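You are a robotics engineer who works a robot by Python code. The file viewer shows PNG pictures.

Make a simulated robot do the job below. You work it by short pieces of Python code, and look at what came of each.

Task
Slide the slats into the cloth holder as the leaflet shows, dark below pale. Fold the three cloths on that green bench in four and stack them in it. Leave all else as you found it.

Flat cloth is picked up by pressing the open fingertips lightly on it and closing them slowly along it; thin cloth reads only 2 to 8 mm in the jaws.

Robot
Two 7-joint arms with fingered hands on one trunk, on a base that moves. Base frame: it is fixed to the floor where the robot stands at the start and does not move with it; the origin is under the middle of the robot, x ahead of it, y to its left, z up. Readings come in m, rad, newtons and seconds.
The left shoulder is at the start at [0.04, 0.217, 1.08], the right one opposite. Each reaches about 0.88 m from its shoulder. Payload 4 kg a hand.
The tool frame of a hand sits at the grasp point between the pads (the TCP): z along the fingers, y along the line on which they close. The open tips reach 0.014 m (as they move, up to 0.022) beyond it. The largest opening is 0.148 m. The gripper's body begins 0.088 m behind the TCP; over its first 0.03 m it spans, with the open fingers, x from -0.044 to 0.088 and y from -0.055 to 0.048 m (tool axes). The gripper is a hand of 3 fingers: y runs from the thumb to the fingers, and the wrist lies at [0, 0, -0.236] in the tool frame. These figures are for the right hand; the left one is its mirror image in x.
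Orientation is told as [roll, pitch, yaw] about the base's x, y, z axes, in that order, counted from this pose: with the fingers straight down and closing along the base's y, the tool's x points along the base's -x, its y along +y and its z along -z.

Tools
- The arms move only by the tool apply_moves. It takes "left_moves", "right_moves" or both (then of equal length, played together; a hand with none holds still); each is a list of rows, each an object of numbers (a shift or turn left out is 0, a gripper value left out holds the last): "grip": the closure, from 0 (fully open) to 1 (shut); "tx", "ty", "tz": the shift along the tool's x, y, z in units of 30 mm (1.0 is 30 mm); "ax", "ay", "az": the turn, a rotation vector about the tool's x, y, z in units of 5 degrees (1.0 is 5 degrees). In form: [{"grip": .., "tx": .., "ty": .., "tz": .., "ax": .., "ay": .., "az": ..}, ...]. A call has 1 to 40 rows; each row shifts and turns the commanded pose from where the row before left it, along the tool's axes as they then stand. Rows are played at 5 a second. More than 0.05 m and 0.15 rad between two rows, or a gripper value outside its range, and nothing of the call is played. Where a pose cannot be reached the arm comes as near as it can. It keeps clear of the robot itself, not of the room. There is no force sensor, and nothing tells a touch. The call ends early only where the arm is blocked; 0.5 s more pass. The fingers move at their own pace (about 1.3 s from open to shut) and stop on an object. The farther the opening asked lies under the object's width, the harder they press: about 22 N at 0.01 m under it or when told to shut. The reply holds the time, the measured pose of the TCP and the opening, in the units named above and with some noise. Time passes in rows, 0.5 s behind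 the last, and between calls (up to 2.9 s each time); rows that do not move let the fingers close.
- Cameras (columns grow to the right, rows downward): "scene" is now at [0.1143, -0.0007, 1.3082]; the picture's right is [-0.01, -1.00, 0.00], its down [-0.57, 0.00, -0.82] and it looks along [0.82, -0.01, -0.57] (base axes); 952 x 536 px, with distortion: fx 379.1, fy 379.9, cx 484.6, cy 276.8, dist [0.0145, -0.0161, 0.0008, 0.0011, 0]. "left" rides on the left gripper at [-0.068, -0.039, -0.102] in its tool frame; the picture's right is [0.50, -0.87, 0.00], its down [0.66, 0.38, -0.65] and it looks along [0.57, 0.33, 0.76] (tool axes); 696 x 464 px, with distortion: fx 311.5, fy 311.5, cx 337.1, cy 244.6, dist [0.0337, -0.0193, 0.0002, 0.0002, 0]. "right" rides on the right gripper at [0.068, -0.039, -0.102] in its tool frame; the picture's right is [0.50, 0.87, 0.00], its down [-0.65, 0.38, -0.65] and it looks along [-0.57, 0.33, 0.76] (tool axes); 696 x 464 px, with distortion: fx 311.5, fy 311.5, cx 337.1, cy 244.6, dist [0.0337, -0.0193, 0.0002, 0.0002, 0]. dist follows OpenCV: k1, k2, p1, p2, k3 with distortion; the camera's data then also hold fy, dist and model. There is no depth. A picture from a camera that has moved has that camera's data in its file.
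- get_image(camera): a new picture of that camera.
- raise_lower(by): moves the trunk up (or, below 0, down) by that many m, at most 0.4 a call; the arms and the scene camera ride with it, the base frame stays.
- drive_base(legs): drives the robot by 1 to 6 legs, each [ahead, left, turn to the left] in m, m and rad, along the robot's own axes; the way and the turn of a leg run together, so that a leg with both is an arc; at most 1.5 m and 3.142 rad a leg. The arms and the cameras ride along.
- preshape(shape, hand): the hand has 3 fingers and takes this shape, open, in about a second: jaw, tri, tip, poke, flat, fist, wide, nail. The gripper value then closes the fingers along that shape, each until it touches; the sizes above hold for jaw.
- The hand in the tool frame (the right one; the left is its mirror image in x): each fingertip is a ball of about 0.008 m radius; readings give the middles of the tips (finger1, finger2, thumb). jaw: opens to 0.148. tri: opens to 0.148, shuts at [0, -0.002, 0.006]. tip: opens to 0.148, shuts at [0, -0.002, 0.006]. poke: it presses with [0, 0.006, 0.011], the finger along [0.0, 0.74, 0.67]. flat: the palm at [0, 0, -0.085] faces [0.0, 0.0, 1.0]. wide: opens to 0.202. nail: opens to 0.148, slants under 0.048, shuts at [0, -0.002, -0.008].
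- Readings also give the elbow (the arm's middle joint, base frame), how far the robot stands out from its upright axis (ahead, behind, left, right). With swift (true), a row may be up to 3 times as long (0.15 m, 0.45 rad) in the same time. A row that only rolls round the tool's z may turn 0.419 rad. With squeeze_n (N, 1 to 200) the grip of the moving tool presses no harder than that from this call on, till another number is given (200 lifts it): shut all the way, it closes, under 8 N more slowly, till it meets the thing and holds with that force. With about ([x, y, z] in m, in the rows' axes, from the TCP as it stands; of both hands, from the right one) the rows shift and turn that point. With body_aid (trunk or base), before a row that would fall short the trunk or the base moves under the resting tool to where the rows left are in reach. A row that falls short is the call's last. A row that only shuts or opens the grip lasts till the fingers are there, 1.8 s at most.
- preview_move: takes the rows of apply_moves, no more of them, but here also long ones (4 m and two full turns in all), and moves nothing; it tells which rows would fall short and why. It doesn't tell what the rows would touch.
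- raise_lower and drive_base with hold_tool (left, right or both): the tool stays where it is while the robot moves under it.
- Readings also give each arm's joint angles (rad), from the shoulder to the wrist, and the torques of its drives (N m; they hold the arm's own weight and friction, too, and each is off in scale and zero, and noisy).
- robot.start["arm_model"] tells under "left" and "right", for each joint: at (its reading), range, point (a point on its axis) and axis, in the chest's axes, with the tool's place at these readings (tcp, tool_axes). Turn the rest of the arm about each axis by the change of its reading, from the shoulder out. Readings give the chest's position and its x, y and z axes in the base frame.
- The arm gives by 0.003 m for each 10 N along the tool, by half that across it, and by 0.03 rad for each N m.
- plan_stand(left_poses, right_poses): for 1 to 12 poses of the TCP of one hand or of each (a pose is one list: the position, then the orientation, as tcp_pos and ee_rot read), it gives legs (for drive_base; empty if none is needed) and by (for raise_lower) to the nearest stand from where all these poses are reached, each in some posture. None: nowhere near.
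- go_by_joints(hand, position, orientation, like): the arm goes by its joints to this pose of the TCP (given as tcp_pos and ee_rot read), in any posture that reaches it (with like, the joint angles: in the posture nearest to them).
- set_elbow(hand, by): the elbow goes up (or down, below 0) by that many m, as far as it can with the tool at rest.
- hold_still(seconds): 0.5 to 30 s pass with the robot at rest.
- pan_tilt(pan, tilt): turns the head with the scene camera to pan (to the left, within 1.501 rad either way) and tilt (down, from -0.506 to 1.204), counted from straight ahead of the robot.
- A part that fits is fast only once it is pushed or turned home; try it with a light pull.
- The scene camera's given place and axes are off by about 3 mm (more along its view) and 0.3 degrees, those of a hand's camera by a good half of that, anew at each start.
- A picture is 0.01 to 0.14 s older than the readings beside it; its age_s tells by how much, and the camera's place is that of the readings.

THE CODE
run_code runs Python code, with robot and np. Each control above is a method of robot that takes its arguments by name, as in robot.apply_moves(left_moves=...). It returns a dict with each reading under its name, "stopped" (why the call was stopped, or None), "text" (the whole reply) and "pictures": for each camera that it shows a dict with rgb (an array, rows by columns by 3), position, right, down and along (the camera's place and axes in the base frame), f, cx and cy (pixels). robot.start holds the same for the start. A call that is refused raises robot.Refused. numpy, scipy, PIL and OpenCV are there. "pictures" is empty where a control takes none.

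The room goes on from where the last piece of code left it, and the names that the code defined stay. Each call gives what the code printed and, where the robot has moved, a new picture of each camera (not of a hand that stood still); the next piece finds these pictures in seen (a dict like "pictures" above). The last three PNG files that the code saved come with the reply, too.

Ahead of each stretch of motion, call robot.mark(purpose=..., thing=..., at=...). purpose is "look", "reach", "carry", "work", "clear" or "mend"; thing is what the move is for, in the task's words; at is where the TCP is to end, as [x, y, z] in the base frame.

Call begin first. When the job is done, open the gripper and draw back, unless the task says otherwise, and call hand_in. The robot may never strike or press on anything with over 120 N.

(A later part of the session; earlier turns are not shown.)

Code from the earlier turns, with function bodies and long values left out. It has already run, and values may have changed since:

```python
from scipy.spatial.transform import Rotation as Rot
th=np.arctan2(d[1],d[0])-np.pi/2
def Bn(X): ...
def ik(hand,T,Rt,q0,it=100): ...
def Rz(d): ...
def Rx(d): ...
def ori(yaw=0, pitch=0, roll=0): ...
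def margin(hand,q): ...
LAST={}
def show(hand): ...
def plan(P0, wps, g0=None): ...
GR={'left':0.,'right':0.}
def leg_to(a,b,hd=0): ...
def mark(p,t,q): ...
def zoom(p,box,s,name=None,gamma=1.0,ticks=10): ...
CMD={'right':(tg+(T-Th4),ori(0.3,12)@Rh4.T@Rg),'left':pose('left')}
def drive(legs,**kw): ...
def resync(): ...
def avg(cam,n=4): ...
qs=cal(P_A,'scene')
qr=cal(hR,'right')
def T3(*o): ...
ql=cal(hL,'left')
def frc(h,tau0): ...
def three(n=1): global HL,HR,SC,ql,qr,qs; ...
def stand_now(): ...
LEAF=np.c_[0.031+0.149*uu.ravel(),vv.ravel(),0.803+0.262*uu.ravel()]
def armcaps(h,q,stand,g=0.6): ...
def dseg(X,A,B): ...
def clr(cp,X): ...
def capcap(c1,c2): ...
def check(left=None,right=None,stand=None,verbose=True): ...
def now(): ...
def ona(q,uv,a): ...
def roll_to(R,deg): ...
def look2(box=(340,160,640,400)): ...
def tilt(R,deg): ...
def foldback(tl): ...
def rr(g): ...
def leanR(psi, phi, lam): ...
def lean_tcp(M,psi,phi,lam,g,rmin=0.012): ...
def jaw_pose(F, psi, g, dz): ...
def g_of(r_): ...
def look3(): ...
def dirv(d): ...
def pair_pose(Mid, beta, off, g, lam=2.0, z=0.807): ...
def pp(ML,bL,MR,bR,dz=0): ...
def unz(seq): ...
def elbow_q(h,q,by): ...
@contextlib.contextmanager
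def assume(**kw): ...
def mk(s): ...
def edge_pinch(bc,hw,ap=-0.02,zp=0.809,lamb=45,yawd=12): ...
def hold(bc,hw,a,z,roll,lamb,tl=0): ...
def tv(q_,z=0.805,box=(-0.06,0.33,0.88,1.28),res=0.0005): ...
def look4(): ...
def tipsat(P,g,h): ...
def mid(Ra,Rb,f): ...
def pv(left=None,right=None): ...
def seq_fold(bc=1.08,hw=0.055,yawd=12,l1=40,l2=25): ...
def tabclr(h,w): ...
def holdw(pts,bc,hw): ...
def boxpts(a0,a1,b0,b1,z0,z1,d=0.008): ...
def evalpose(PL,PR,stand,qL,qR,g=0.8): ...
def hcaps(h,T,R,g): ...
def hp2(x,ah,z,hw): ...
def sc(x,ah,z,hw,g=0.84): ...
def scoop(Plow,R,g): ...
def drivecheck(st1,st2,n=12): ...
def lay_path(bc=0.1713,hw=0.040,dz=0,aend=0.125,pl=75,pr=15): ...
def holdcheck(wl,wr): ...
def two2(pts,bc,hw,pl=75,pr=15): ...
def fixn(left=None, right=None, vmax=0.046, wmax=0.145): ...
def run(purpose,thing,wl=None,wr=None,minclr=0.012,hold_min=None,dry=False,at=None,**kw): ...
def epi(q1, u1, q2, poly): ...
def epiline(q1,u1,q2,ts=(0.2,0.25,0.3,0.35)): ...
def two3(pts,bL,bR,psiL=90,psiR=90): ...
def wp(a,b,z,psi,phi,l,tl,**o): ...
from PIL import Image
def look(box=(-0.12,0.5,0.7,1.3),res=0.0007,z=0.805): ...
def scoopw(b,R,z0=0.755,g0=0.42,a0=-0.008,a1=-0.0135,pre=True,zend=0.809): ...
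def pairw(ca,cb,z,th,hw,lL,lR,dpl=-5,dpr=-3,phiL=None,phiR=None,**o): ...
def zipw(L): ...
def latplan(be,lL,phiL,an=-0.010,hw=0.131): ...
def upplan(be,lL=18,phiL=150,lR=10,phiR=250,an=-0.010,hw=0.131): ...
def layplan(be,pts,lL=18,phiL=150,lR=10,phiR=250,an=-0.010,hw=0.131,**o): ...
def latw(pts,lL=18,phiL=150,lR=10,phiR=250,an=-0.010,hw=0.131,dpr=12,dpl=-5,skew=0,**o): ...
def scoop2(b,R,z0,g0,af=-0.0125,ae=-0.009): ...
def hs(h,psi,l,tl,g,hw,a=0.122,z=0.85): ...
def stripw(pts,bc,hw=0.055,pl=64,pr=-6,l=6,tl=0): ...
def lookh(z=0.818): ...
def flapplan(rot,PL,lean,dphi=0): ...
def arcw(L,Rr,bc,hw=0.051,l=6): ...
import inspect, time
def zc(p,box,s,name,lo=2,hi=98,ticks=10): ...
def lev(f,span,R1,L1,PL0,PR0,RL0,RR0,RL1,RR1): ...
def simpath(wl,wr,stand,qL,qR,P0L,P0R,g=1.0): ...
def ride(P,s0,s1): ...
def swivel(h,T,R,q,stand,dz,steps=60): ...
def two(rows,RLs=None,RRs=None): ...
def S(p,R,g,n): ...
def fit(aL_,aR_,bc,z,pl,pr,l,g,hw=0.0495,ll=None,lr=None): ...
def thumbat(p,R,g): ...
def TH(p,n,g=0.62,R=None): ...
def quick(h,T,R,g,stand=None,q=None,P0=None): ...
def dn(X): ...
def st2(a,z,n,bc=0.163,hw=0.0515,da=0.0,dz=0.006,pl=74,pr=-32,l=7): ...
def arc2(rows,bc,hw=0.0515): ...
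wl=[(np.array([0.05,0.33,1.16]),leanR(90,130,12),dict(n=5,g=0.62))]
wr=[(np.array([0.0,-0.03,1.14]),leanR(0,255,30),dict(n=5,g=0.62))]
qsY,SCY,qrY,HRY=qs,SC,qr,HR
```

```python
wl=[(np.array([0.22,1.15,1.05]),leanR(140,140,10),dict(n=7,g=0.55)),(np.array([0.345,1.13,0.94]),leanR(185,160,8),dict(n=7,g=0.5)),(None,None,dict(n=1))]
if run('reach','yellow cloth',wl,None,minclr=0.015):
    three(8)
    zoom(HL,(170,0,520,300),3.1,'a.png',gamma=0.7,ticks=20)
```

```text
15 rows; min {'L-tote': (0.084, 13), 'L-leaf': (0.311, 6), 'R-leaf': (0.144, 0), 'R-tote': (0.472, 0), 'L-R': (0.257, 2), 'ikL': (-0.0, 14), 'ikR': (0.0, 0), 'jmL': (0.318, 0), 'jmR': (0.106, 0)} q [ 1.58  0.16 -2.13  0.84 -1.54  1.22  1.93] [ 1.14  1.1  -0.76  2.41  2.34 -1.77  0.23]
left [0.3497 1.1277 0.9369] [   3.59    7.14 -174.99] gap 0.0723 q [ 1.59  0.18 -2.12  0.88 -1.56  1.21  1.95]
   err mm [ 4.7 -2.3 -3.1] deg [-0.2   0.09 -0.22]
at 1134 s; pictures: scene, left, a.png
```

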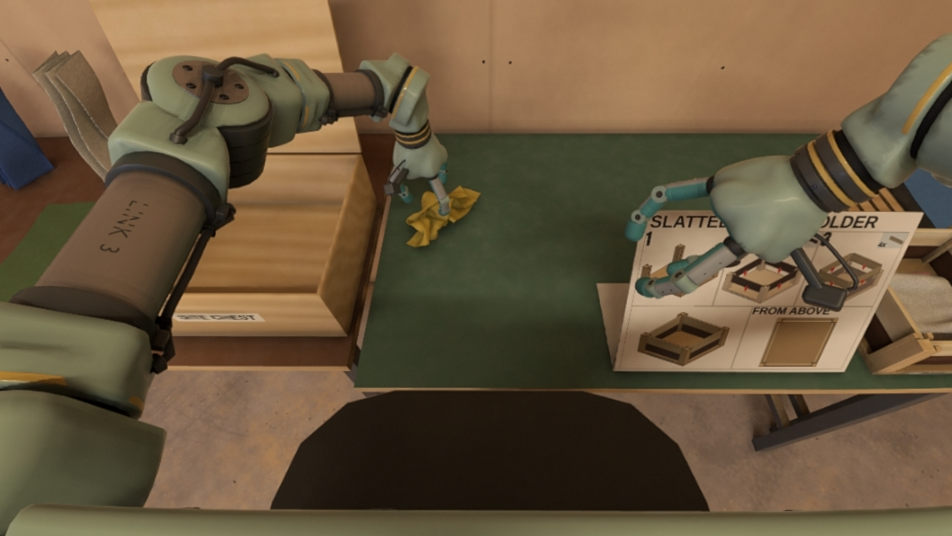

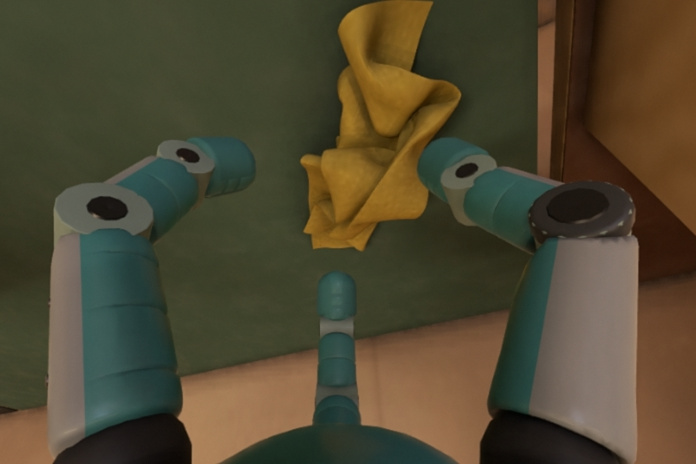

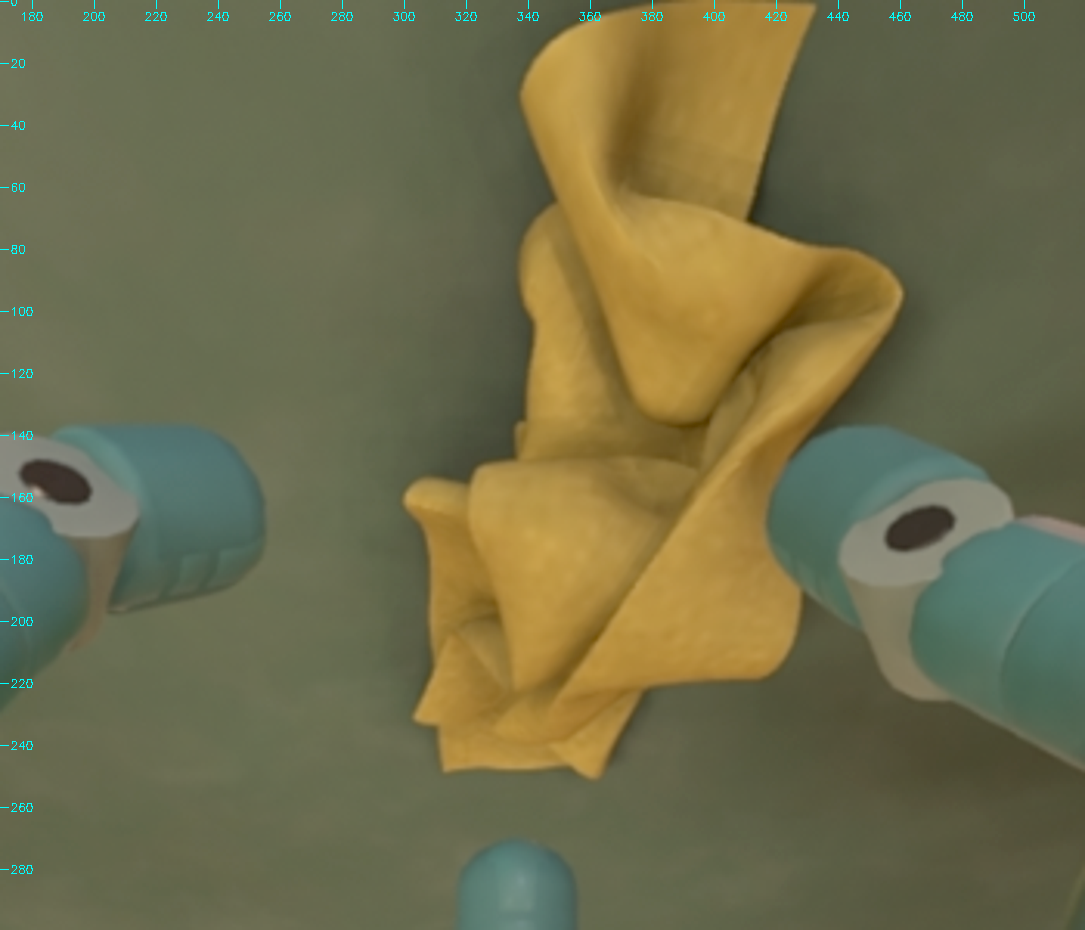

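```python
print('corner',T3((qsY,(406.5,243)),(ql,(432,1.5))))
hemL=[(432,1.5),(400,0),(380,1),(362,6),(348,14),(340,23),(337,31)]
for u in [(412,245.5),(417,247),(421,246),(425,245),(429,244)]: print(u,epi(qsY,u,ql,hemL))
for u in [(429.5,240),(429.5,232),(430,224)]: print('right side',u,epi(qsY,u,ql,[(337,31),(343,48),(352,70),(362,95),(374,125)]))
for u in [(425,240),(425,234)]: print('crest',u,epi(qsY,u,ql,[(346,22),(352,45),(362,68),(376,86)]))
print('hem2',epi(qsY,(417,232),ql,[(432,1.5),(421,30),(415,55),(411,70)]))
Image.fromarray(tv(ql,z=0.812,box=(0.26,0.54,1.0,1.26),res=0.0004)).save('b.png')
```

```text
corner (array([0.3325, 1.2001, 0.7964]), [array([ 0.5, -0.1]), array([ 2. , -1.6])])
(412, 245.5) (array([0.3285, 1.1889, 0.792 ]), np.float64(0.1))
(417, 247) (array([0.3217, 1.1761, 0.7951]), np.float64(0.2))
(421, 246) (array([0.3157, 1.1646, 0.8065]), np.float64(0.1))
(425, 245) (array([0.3135, 1.1544, 0.8129]), np.float64(0.1))
(429, 244) (array([0.3161, 1.1456, 0.8133]), np.float64(0.2))
right side (429.5, 240) (array([0.3216, 1.1441, 0.8207]), np.float64(0.2))
right side (429.5, 232) (array([0.3395, 1.1449, 0.8272]), np.float64(0.2))
right side (430, 224) (array([0.3606, 1.1453, 0.8303]), np.float64(0.2))
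crest (425, 240) (array([0.3118, 1.1517, 0.8326]), np.float64(0.2))
crest (425, 234) (array([0.3203, 1.1511, 0.8428]), np.float64(0.1))
hem2 (array([0.3587, 1.1787, 0.8045]), np.float64(0.1))
at 1134 s; pictures: b.png
```

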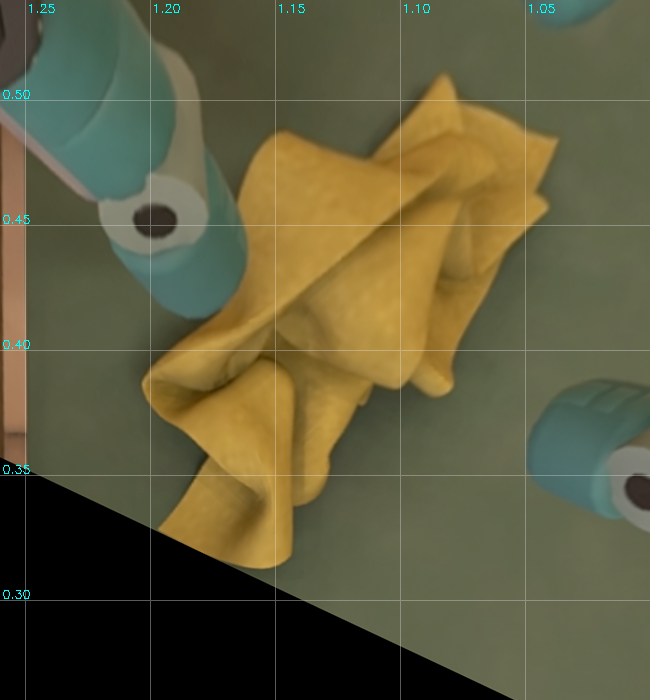

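```python
Ry=leanR(115,170,2)
wl=[(np.array([0.325,1.158,0.875]),leanR(130,170,4),dict(n=7,g=0.66)),(np.array([0.324,1.162,0.835]),Ry,dict(n=2,g=0.66)),(np.array([0.324,1.162,0.8185]),Ry,dict(n=2,g=0.66)),(None,None,dict(n=1)),(np.array([0.324,1.158,0.8185]),None,dict(n=4,g=1.0)),(None,None,dict(n=2)),(np.array([0.318,1.15,0.875]),None,dict(n=3))]
print(tabclr('left',wl))
if run('reach','yellow cloth',wl,None,minclr=0.012,at=np.array([0.324,1.158,0.8185])):
    three(4)
    zoom(SC,(370,150,520,280),7,'a.png',gamma=0.8)
```

```text
Traceback (most recent call last):
  File "code420", line 2, in <module>
    wl=[(np.array([0.325,1.158,0.875]),leanR(130,170,4),dict(n=7,g=0.66)),(np.array([0.324,1.162,0.835]),Ry,dict(n=2,g=0.66)),(np.array([0.324,1.162,0.8185]),Ry,dict(n=2,g=0.66)),(None,None,dict(n=1)),(np.array([0.324,1.158,0.8185]),None,dict(n=4,g=1.0)),(None,None,dict(n=2)),(np.array([0.318,1.15,0.875]),None,dict(n=3))]
                                       ~~~~~^^^^^^^^^^^
  File "code145", line 3, in leanR
    ax=np.array([-np.sin(np.radians(phi)),np.cos(np.radians(phi)),0]);return Rot.from_rotvec(ax*np.radians(lam)).as_matrix()@ori(psi,0)
                                                                                                                             ~~~^^^^^^^
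  File "code7", line 9, in ori
    return Rz(yaw)@Ry(-pitch)@Rx(roll)@R0
                   ~~^^^^^^^^
TypeError: 'numpy.ndarray' object is not callable
at 1134 s; pictures: none, as the robot has not moved
```

```python
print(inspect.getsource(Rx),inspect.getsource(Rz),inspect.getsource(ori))
RYg=Ry
def Ry(d): return Rot.from_euler('y',d,degrees=True).as_matrix()
print(np.abs(leanR(115,170,2)-RYg).max(),np.abs(leanR(185,160,8)-CMD['left'][1]).max(),np.abs(Rx(20)-Rot.from_euler('x',20,degrees=True).as_matrix()).max())
```

```text
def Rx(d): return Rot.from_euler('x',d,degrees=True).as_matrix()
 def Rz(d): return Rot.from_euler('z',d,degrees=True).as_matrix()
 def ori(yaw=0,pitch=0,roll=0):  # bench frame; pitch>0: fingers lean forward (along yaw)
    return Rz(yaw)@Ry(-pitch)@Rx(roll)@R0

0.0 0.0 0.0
at 1134 s; pictures: none, as the robot has not moved
```

```python
wl=[(np.array([0.325,1.158,0.875]),leanR(130,170,4),dict(n=7,g=0.66)),(np.array([0.324,1.162,0.835]),RYg,dict(n=2,g=0.66)),(np.array([0.324,1.162,0.8185]),RYg,dict(n=2,g=0.66)),(None,None,dict(n=1)),(np.array([0.324,1.158,0.8185]),None,dict(n=4,g=1.0)),(None,None,dict(n=2)),(np.array([0.318,1.15,0.875]),None,dict(n=3))]
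print(tabclr('left',wl))
if run('reach','yellow cloth',wl,None,minclr=0.012,at=np.array([0.324,1.158,0.8185])):
    three(4)
    zoom(SC,(370,150,520,280),7,'a.png',gamma=0.8)
```

```text
[0.112 0.103 0.094 0.084 0.076 0.067 0.058 0.038 0.019 0.011 0.002 0.002 0.003 0.003 0.003 0.003 0.003 0.003 0.022 0.041 0.06 ]
21 rows; min {'L-tote': (0.014, 8), 'L-leaf': (0.328, 20), 'R-leaf': (0.142, 0), 'R-tote': (0.472, 0), 'L-R': (0.293, 15), 'ikL': (-0.0, 8), 'ikR': (0.0, 0), 'jmL': (0.398, 15), 'jmR': (0.104, 0)} q [ 1.47  0.15 -2.15  0.78 -1.55  1.25  0.65] [ 1.14  1.1  -0.76  2.41  2.34 -1.77  0.23]
left [0.3219 1.1494 0.8712] [ -1.29   1.13 114.92] gap 0.0154 q [ 1.47  0.16 -2.13  0.78 -1.57  1.25  0.65]
   err mm [ 3.9 -0.6 -3.8] deg [-0.14  0.32 -0.07]
at 1141 s; pictures: scene, left, a.png
```

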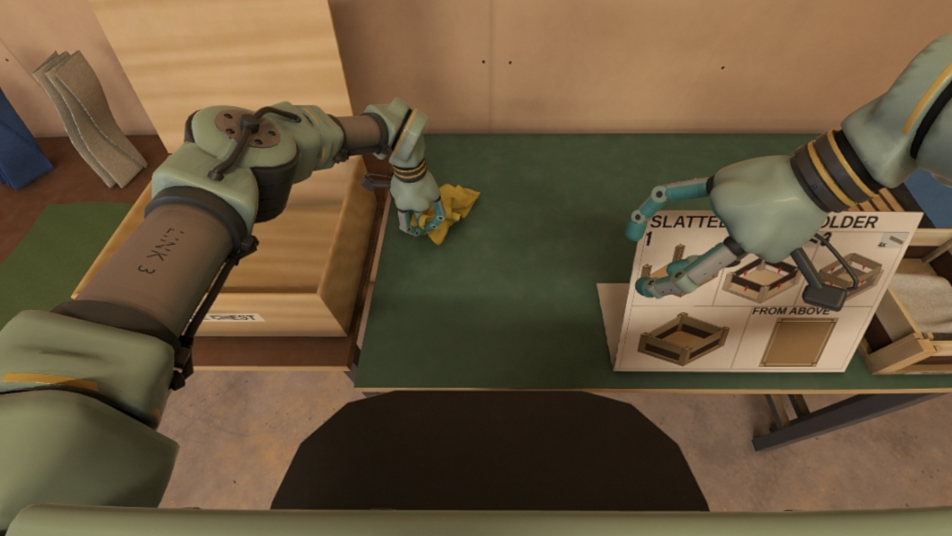

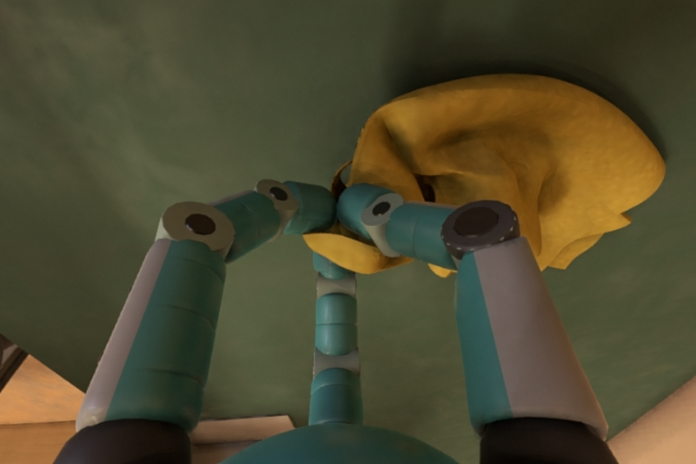

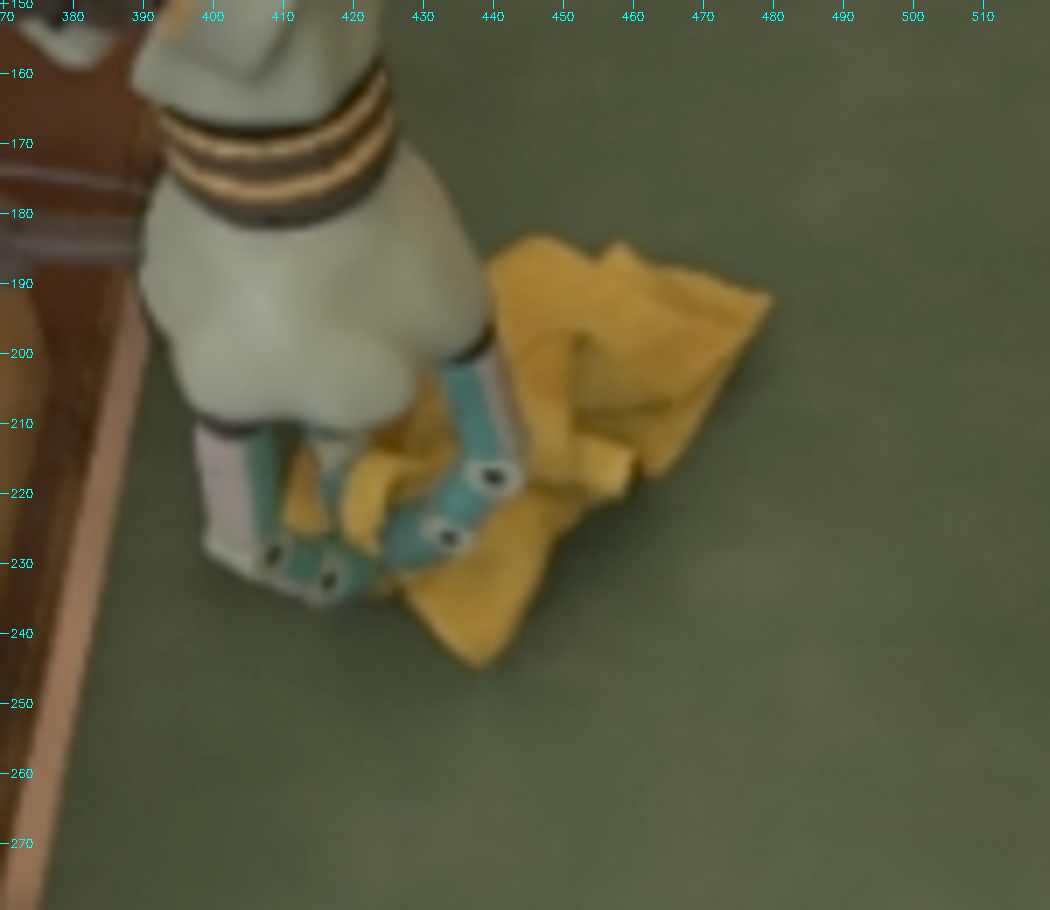

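```python
wl=[(np.array([0.31,1.13,1.02]),leanR(115,140,8),dict(n=5)),(np.array([0.26,1.10,1.20]),leanR(115,125,14),dict(n=6)),(np.array([0.17,1.08,1.29]),leanR(115,115,16),dict(n=6)),(None,None,dict(n=8))]
if run('work','yellow cloth (shake out)',wl,None,minclr=0.012):
    three(6)
    zoom(SC,(340,40,560,330),3.6,'a.png',gamma=0.8,ticks=20)
```

```text
25 rows; min {'L-tote': (0.056, 0), 'L-leaf': (0.302, 6), 'R-leaf': (0.141, 0), 'R-tote': (0.472, 0), 'L-R': (0.241, 15), 'ikL': (-0.0, 0), 'ikR': (0.0, 0), 'jmL': (0.435, 0), 'jmR': (0.106, 0)} q [ 2.27  0.47 -1.88  1.62 -1.39  1.56  1.02] [ 1.14  1.1  -0.76  2.41  2.34 -1.77  0.23]
left [0.1728 1.0802 1.2867] [  0.16  15.94 115.06] gap 0.0151 q [ 2.3   0.47 -1.9   1.63 -1.36  1.54  1.03]
   err mm [ 2.8  0.2 -3.3] deg [-0.01  0.17  0.01]
at 1148 s; pictures: scene, left, a.png
```

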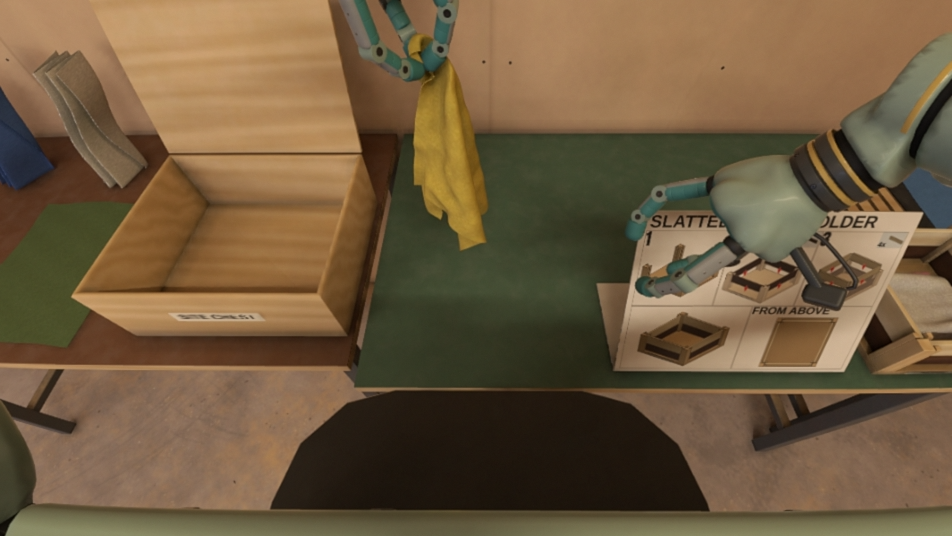

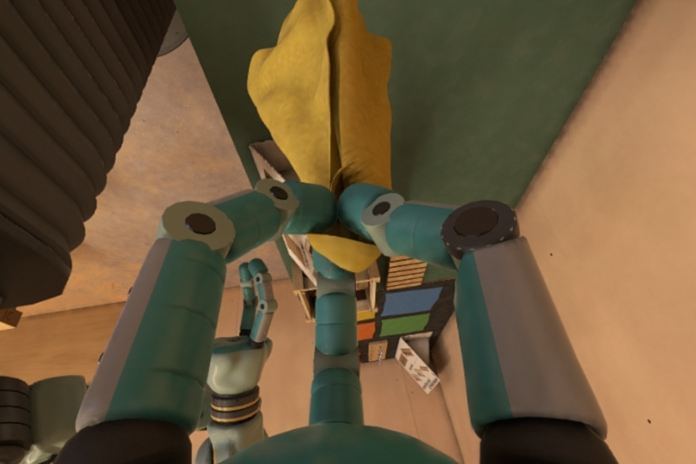

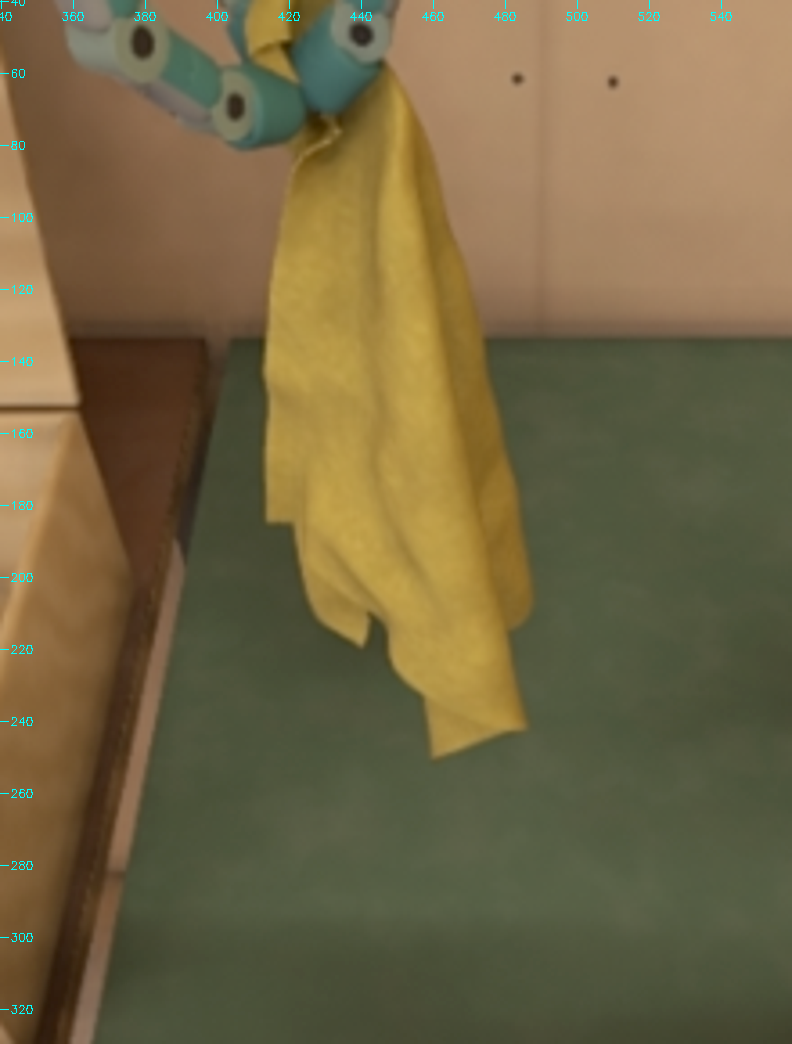

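```python
three(8)
zc(SC,(400,150,500,260),9.5,'a.png',lo=35,hi=100)
Image.fromarray(HR['rgb']).save('b.png')
zoom(HL,(230,0,420,280),3.6,'c.png',gamma=0.7,ticks=20)
```

```text
at 1148 s; pictures: a.png, b.png, c.png
```

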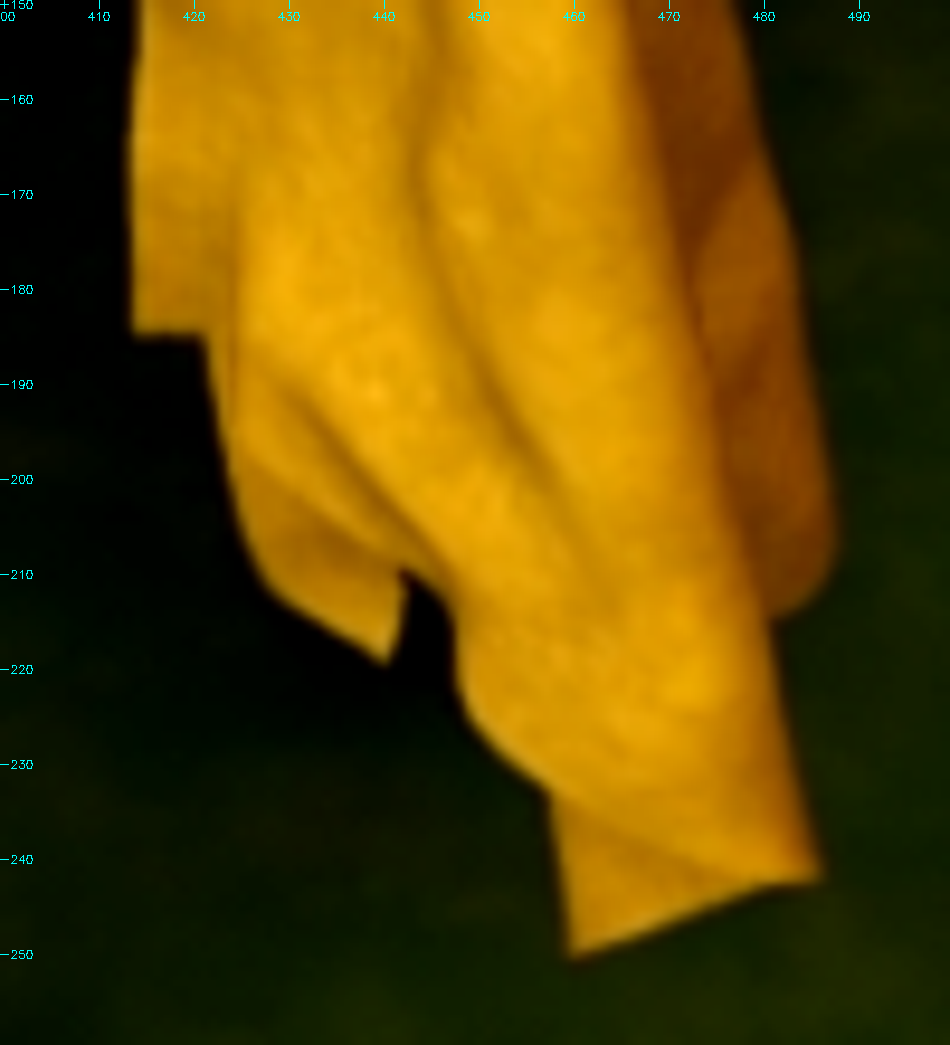

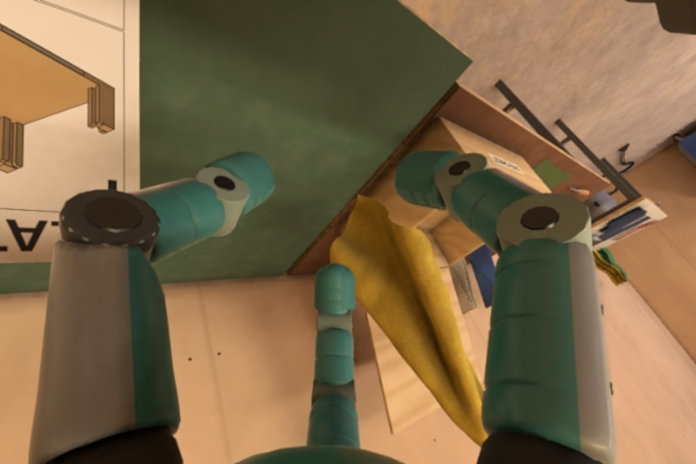

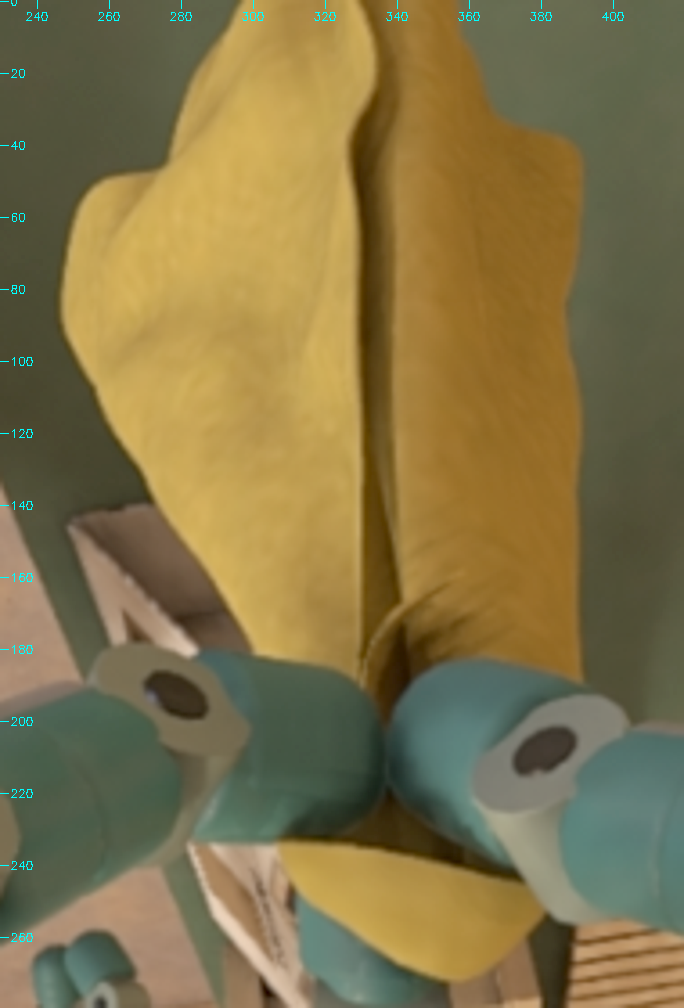

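```python
zc(HR,(315,180,455,300),7.5,'b.png',lo=2,hi=98)
for u in [(460,250),(486,242),(448,223),(440,219),(413.5,185),(486,210)]: epiline(qs,u,qr,(0.5,0.55,0.6,0.65,0.7,0.75))
```

```text
(460, 250) 0.5 [0.088 1.05  1.086] [453.  225.7]
   (460, 250) 0.55 [0.118 1.053 1.047] [417.  213.9]
   (460, 250) 0.6 [0.149 1.057 1.008] [387.9 204.4]
   (460, 250) 0.65 [0.179 1.06  0.968] [363.9 196.5]
   (460, 250) 0.7 [0.21  1.064 0.929] [343.8 189.9]
   (460, 250) 0.75 [0.241 1.068 0.889] [326.6 184.2]
   (486, 242) 0.5 [0.097 1.015 1.092] [430.6 234. ]
   (486, 242) 0.55 [0.128 1.016 1.053] [392.9 221.4]
   (486, 242) 0.6 [0.16  1.016 1.014] [362.5 211.2]
   (486, 242) 0.65 [0.191 1.016 0.975] [337.5 202.8]
   (486, 242) 0.7 [0.223 1.016 0.937] [316.4 195.7]
   (486, 242) 0.75 [0.254 1.017 0.898] [298.4 189.6]
   (448, 223) 0.5 [0.114 1.065 1.11 ] [452.6 257.4]
   (448, 223) 0.55 [0.147 1.07  1.073] [418.3 245.7]
   (448, 223) 0.6 [0.18  1.075 1.036] [390.5 236.2]
   (448, 223) 0.65 [0.213 1.081 0.999] [367.6 228.4]
   (448, 223) 0.7 [0.246 1.086 0.962] [348.4 221.8]
   (448, 223) 0.75 [0.28  1.091 0.925] [332.  216.1]
   (440, 219) 0.5 [0.117 1.075 1.114] [457.2 261.9]
   (440, 219) 0.55 [0.15  1.081 1.077] [423.4 250.3]
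   (440, 219) 0.6 [0.184 1.088 1.041] [396.1 241. ]
   (440, 219) 0.65 [0.217 1.094 1.004] [373.6 233.2]
   (440, 219) 0.7 [0.251 1.1   0.968] [354.6 226.7]
   (440, 219) 0.75 [0.284 1.106 0.931] [338.5 221.1]
   (413.5, 185) 0.5 [0.143 1.107 1.148] [467.8 296.7]
   (413.5, 185) 0.55 [0.179 1.117 1.114] [435.9 285.2]
   (413.5, 185) 0.6 [0.215 1.126 1.081] [410.1 276. ]
   (413.5, 185) 0.65 [0.251 1.136 1.048] [388.7 268.3]
   (413.5, 185) 0.7 [0.288 1.145 1.014] [370.8 261.9]
   (413.5, 185) 0.75 [0.324 1.154 0.981] [355.5 256.4]
   (486, 210) 0.5 [0.128 1.016 1.119] [421.  273.5]
   (486, 210) 0.55 [0.162 1.016 1.083] [384.5 260.5]
   (486, 210) 0.6 [0.197 1.016 1.047] [355.  250.1]
   (486, 210) 0.65 [0.232 1.017 1.011] [330.6 241.4]
   (486, 210) 0.7 [0.266 1.017 0.975] [310.1 234.2]
   (486, 210) 0.75 [0.301 1.017 0.939] [292.7 228. ]
at 1148 s; pictures: b.png
```

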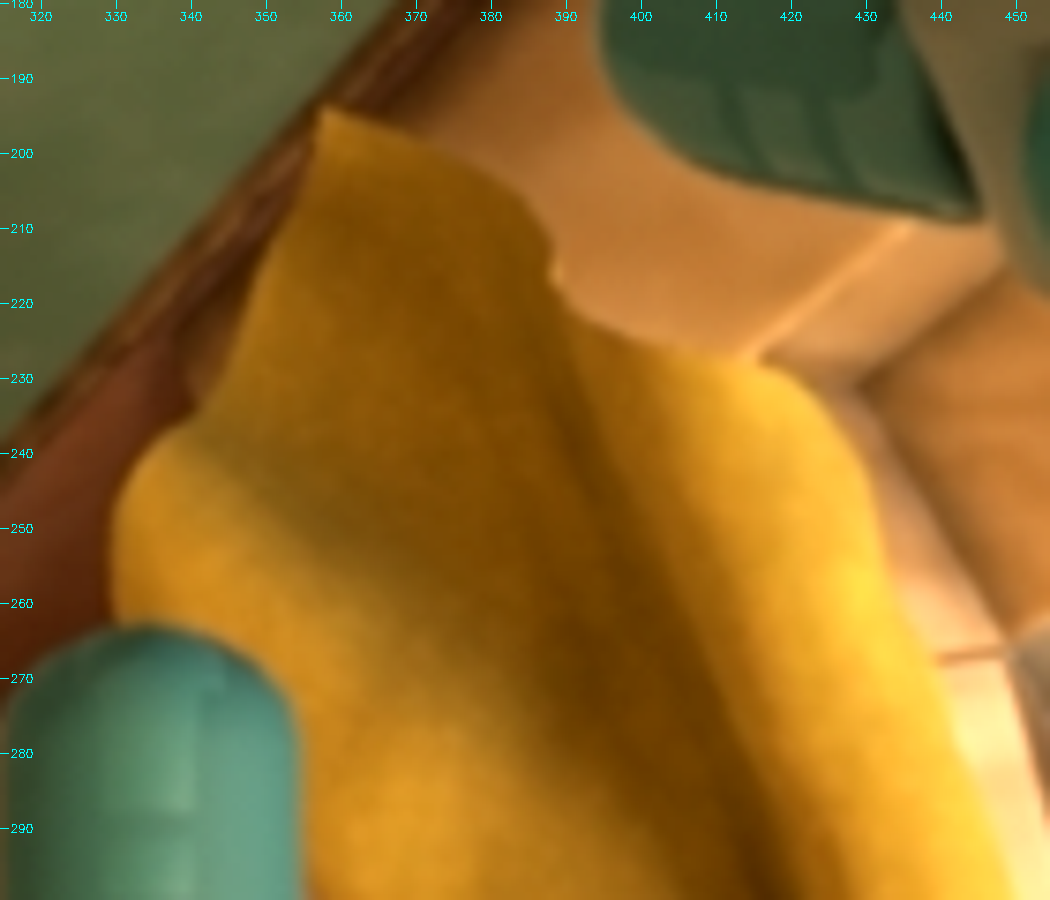

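```python
A,e=T3((qs,(460,250)),(qr,(358,194)));print(A,e)
print(epi(qs,(486,242),qr,[(370,198),(382,204),(388,212),(388,218),(395,223)]),epi(qs,(473,245),qr,[(358,194),(370,198),(382,204),(388,212)]),epi(qs,(458,238),qr,[(358,194),(353,210),(347,225),(341,236)]))
s0=stand_now();cl=armcaps('left',LAST['left_joint angles'],s0,1)
for Pt in [np.array([0.19,1.09,1.03]),np.array([0.22,1.10,1.05])]:
  for phi,lam in [(210,95),(210,110),(225,95),(225,110),(240,100)]:
    for dp in (120,180):
        Rg=leanR(phi+dp,phi,lam);out=[]
        for T in (Pt-0.07*Rg[:,2],Pt):
            q,e,ca=quick('right',T,Rg,0.65);out.append([e,margin('right',q).min(),clr(ca,LEAF),min(min(c[0][2],c[1][2])-c[2] for c in ca)])
        print(Pt,phi,lam,dp,np.round(out,3).tolist(),q.round(2))
```

```text
[0.1879 1.0616 0.9568] [array([-0. ,  0.2]), array([-0.1,  0.2])]
(array([0.1288, 1.0157, 1.0526]), np.float64(0.1)) (array([0.142 , 1.0356, 1.029 ]), np.float64(1.1)) (array([0.2087, 1.0655, 0.9648]), np.float64(0.2))
[0.19 1.09 1.03] 210 95 120 [[0.0, 0.385, 0.18, 0.846], [0.0, 0.441, 0.161, 0.85]] [ 0.1   0.04 -0.68  1.95 -0.33 -0.46  0.09]
[0.19 1.09 1.03] 210 95 180 [[0.0, 0.384, 0.162, 0.865], [0.0, 0.567, 0.093, 0.904]] [ 0.5   0.32 -1.23  1.95 -0.64 -0.95  0.04]
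[0.19 1.09 1.03] 210 110 120 [[0.0, 0.412, 0.149, 0.834], [0.0, 0.305, 0.156, 0.844]] [ 0.01 -0.1  -0.51  1.73 -0.27  0.16 -0.41]
[0.19 1.09 1.03] 210 110 180 [[0.0, 0.262, 0.149, 0.839], [0.0, 0.51, 0.134, 0.848]] [ 0.17  0.11 -0.8   1.73 -1.78 -0.4   0.53]
[0.19 1.09 1.03] 225 95 120 [[0.0, 0.424, 0.109, 0.861], [0.0, 0.57, 0.113, 0.86]] [ 0.19  0.17 -0.64  1.92  0.53 -0.36 -0.59]
[0.19 1.09 1.03] 225 95 180 [[0.0, 0.424, 0.109, 0.877], [0.0, 0.596, 0.102, 0.881]] [ 0.32  0.3  -0.85  1.92 -0.15 -0.33 -0.83]
[0.19 1.09 1.03] 225 110 120 [[0.0, 0.713, 0.078, 0.855], [0.0, 0.649, 0.089, 0.86]] [ 0.28  0.25 -0.85  1.7   0.66  0.27 -0.96]
[0.19 1.09 1.03] 225 110 180 [[0.0, 0.668, 0.079, 0.841], [0.0, 0.535, 0.101, 0.85]] [ 0.17  0.13 -0.65  1.7  -0.39  0.22 -1.05]
[0.19 1.09 1.03] 240 100 120 [[0.0, 0.658, 0.026, 0.865], [0.0, 0.619, 0.054, 0.872]] [ 0.27  0.22 -0.59  1.74  1.84 -0.47 -1.69]
[0.19 1.09 1.03] 240 100 180 [[0.0, 0.658, 0.026, 0.903], [0.0, 0.772, 0.042, 0.915]] [ 0.59  0.47 -1.15  1.74  0.87  0.19 -1.82]
[0.22 1.1  1.05] 210 95 120 [[0.0, 0.412, 0.172, 0.849], [0.0, 0.418, 0.141, 0.859]] [ 0.2   0.02 -0.68  1.9  -0.27 -0.52  0.1 ]
[0.22 1.1  1.05] 210 95 180 [[0.0, 0.412, 0.122, 0.89], [0.0, 0.615, 0.076, 0.923]] [ 0.6   0.29 -1.24  1.9  -0.55 -0.96  0.04]
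[0.22 1.1  1.05] 210 110 120 [[0.0, 0.371, 0.147, 0.841], [0.0, 0.282, 0.158, 0.855]] [ 0.1  -0.12 -0.51  1.69 -0.19  0.1  -0.43]
[0.22 1.1  1.05] 210 110 180 [[0.0, 0.176, 0.147, 0.849], [0.0, 0.563, 0.097, 0.87]] [ 0.35  0.16 -0.97  1.69 -1.44 -0.57  0.42]
[0.22 1.1  1.05] 225 95 120 [[0.0, 0.46, 0.101, 0.863], [0.0, 0.532, 0.103, 0.869]] [ 0.28  0.13 -0.63  1.86  0.57 -0.41 -0.57]
[0.22 1.1  1.05] 225 95 180 [[0.0, 0.459, 0.101, 0.886], [0.0, 0.651, 0.085, 0.889]] [ 0.4   0.26 -0.83  1.86  0.03 -0.35 -0.96]
[0.22 1.1  1.05] 225 110 120 [[0.0, 0.736, 0.076, 0.864], [0.0, 0.616, 0.08, 0.873]] [ 0.36  0.21 -0.84  1.65  0.75  0.23 -0.99]
[0.22 1.1  1.05] 225 110 180 [[0.0, 0.639, 0.076, 0.85], [0.0, 0.516, 0.094, 0.863]] [ 0.27  0.11 -0.66  1.65 -0.37  0.18 -1.01]
[0.22 1.1  1.05] 240 100 120 [[0.0, 0.661, 0.019, 0.869], [0.0, 0.563, 0.056, 0.879]] [ 0.35  0.16 -0.55  1.68  1.77 -0.52 -1.59]
[0.22 1.1  1.05] 240 100 180 [[0.0, 0.701, 0.019, 0.923], [0.0, 0.834, 0.031, 0.935]] [ 0.71  0.45 -1.21  1.68  1.02  0.21 -1.88]
at 1148 s; pictures: none, as the robot has not moved
```

```python
def armlow(h,w):
    stand=stand_now();Rc=Rz(stand[3]);c=np.array(stand[:3]);q=np.array(LAST[h+'_joint angles']);o=[]
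    for T,R in plan(CMD[h],w,GR[h])[0]:
        q,e=ik(h,Rc.T@(T-c),Rc.T@R,q,30);m=1
        for p0,p1,r_ in armcaps(h,q,stand,0.6):
            X=np.linspace(p0,p1,8);m=min(m,(np.hypot(np.maximum(0,-X[:,0]),np.maximum(0,X[:,2]-0.801))-r_).min())
        o.append(m)
    return np.round(o,3)
PLy=np.array([0.20,1.115,1.36])
wl=[(PLy,leanR(125,115,18),dict(n=7)),(None,None,dict(n=7)),(None,None,dict(n=2))]
wr=[(np.array([0.07,0.95,1.10]),leanR(-12,235,55),dict(n=7,g=0.62)),(np.array([0.115,1.03,1.035]),leanR(-25,215,92),dict(n=7,g=0.62)),(None,None,dict(n=2))]
print(armlow('right',wr))
if run('reach','yellow cloth (lowest corner)',wl,wr,minclr=0.03):
    three(6);print(Bn(np.array(LAST['right_elbow'])) if 'right_elbow' in LAST else [k for k in LAST if 'elbow' in k])
    zoom(SC,(340,20,560,310),3.6,'a.png',gamma=0.8,ticks=20)
```

```text
[0.295 0.289 0.282 0.275 0.267 0.258 0.249 0.234 0.219 0.19  0.172 0.168 0.154 0.133 0.133 0.133]
16 rows; min {'L-tote': (0.301, 6), 'L-leaf': (0.361, 0), 'R-leaf': (0.112, 5), 'R-tote': (0.224, 13), 'L-R': (0.244, 2), 'ikL': (-0.0, 6), 'ikR': (-0.045, 7), 'jmL': (0.607, 6), 'jmR': (0.053, 11)} q [ 2.36  0.45 -1.94  1.35 -1.33  1.74  0.89] [ 0.02  0.35 -0.76  2.26 -0.24 -0.6   0.24]
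right hand would fall short: row 4, 5, 6, 7, 8, 9, 10, 11, 12, 13, 14 (row 4: joint 4 at its end (1 is at the shoulder); short by 0.017 m and 0.07 rad; another posture of the arm reaches the last pose; with body_aid the robot look
NOT RUN
at 1148 s; pictures: scene
```

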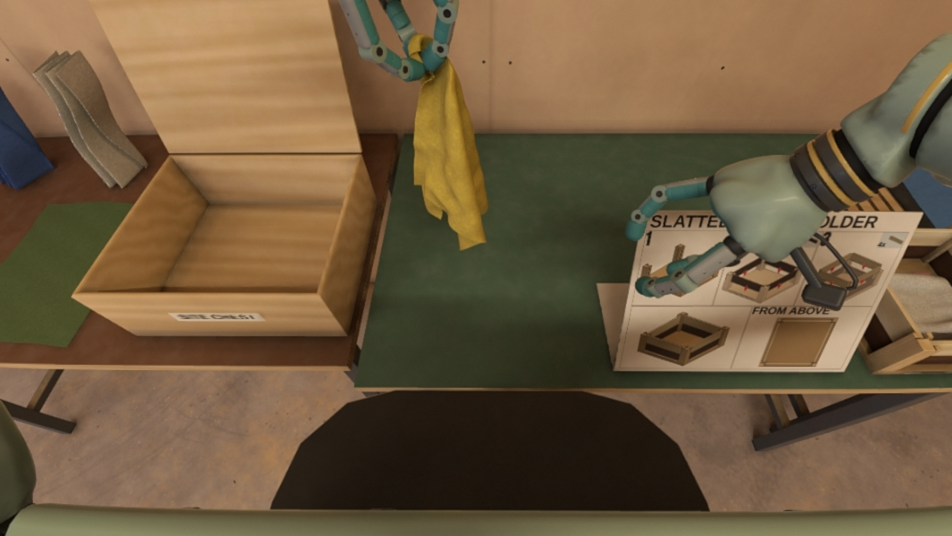

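```python
Ra,Rb=leanR(-12,240,58),leanR(-25,215,92)
wr=[(np.array([0.04,0.80,1.17])+0.236*Ra[:,2],Ra,dict(n=7,g=0.62)),(np.array([0.125,1.035,1.025]),Rb,dict(n=7,g=0.62)),(None,None,dict(n=2))]
print(wr[0][0],armlow('right',wr))
if run('reach','yellow cloth (lowest corner)',wl,wr,minclr=0.03):
    three(6);print([(k,Bn(np.array(LAST[k])).round(3)) for k in LAST if 'elbow' in k])
    zoom(SC,(340,20,560,310),3.6,'a.png',gamma=0.8,ticks=20)
```

```text
[0.1401 0.9733 1.0449] [-0.01  -0.01  -0.01  -0.01  -0.01  -0.01  -0.01  -0.01  -0.01  -0.01  -0.01  -0.01  -0.01  -0.023 -0.023 -0.023]
16 rows; min {'L-tote': (-0.051, 4), 'L-leaf': (0.524, 0), 'R-leaf': (-0.006, 3), 'R-tote': (0.064, 13), 'L-R': (0.213, 11), 'ikL': (-0.364, 8), 'ikR': (-0.389, 0), 'jmL': (0.616, 0), 'jmR': (0.17, 15)} q [ 2.35  0.36 -1.16  1.53 -1.12  1.3   1.78] [ 2.53  1.9  -0.87  2.34  2.52 -1.5   0.25]
NOT RUN
at 1148 s; pictures: scene
```

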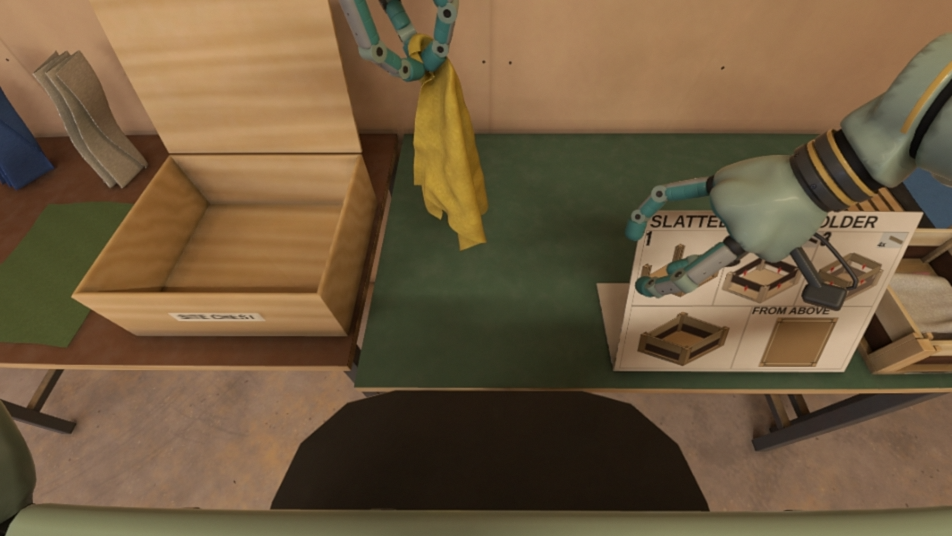

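```python
Rb=Rot.from_euler('z',th).as_matrix()
print(stand_now(),T3((qsY,(406.5,243)),(qrY,(338,189)))[0]);show('left');show('right');print(CMD['left'][0],CMD['right'][0])
Rw1,Rw2=leanR(-12,240,58),leanR(-25,215,92)
wr=[(np.array([0.04,0.80,1.17])+0.236*Rw1[:,2],Rw1,dict(n=7,g=0.62)),(np.array([0.125,1.035,1.025]),Rw2,dict(n=7,g=0.62)),(None,None,dict(n=2))]
print(wr[0][0],armlow('right',wr))
run('reach','yellow cloth (lowest corner)',wl,wr,minclr=0.03,dry=True)
```

```text
(np.float64(-0.3120684570622638), np.float64(1.0096085960826016), np.float64(1.2806), np.float64(0.5583690062994684)) [0.3308 1.2011 0.7972]
left [0.1728 1.0802 1.2867] [  0.16  15.94 115.06] gap 0.0151 q [ 2.3   0.47 -1.9   1.63 -1.36  1.54  1.03]
right [0.0352 0.825  1.138 ] [29.16 -7.51 -0.36] gap 0.0546 q [ 1.14  1.1  -0.76  2.4   2.34 -1.77  0.22]
[0.17 1.08 1.29] [0.0342 0.8247 1.1385]
[0.1401 0.9733 1.0449] [0.287 0.272 0.257 0.242 0.227 0.205 0.181 0.167 0.16  0.156 0.153 0.151 0.137 0.123 0.123 0.123]
16 rows; min {'L-tote': (0.301, 6), 'L-leaf': (0.361, 0), 'R-leaf': (0.087, 6), 'R-tote': (0.216, 13), 'L-R': (0.243, 1), 'ikL': (-0.0, 6), 'ikR': (-0.0, 10), 'jmL': (0.607, 6), 'jmR': (0.105, 0)} q [ 2.36  0.45 -1.94  1.35 -1.33  1.74  0.89] [-0.09  0.17 -0.56  2.21  0.18 -0.5  -0.35]
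dry ok
at 1148 s; pictures: scene
```

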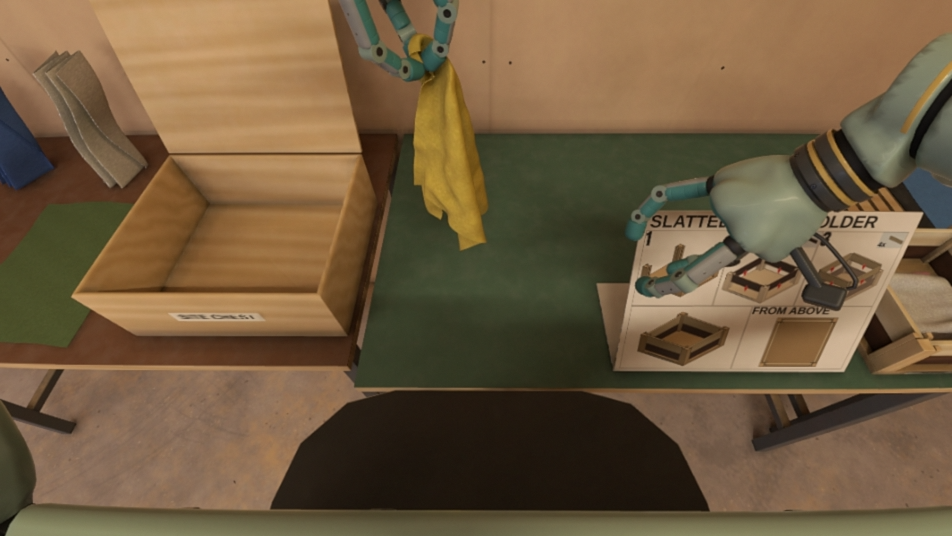

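```python
_BK={k:v for k,v in globals().items() if callable(v) or k in('Rb','O0','th','R0','HOLD','LEAF','TOTE','AM')}
def guard():
    bad=[k for k,v in _BK.items() if globals().get(k) is not v and not k.startswith('_')]
    if bad: print('OVERWRITTEN',bad)
if run('reach','yellow cloth (lowest corner)',wl,wr,minclr=0.03):
    three(6);print([(k,Bn(np.array(LAST[k])).round(3)) for k in LAST if 'elbow' in k])
    zoom(SC,(340,20,560,310),3.6,'a.png',gamma=0.8,ticks=20)
```

```text
16 rows; min {'L-tote': (0.301, 6), 'L-leaf': (0.361, 0), 'R-leaf': (0.087, 6), 'R-tote': (0.216, 13), 'L-R': (0.243, 1), 'ikL': (-0.0, 6), 'ikR': (-0.0, 10), 'jmL': (0.607, 6), 'jmR': (0.105, 0)} q [ 2.36  0.45 -1.94  1.35 -1.33  1.74  0.89] [-0.09  0.17 -0.56  2.21  0.18 -0.5  -0.35]
left [0.2053 1.1155 1.3597] [  3.14  17.81 125.45] gap 0.015 q [ 2.36  0.44 -1.94  1.34 -1.34  1.74  0.89]
   err mm [ 5.3  0.5 -0.3] deg [-0.02 -0.12 -0.03]
right [0.1282 1.035  1.0246] [ 92.14 -30.06 -55.97] gap 0.0546 q [-0.08  0.17 -0.56  2.21  0.2  -0.51 -0.36]
   err mm [ 3.2  0.  -0.4] deg [-0.15  0.08  0.1 ]
[('left_elbow', array([-0.033,  1.36 ,  1.516])), ('right_elbow', array([-0.278,  0.752,  0.92 ]))]
at 1153 s; pictures: scene, right, left, a.png
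```

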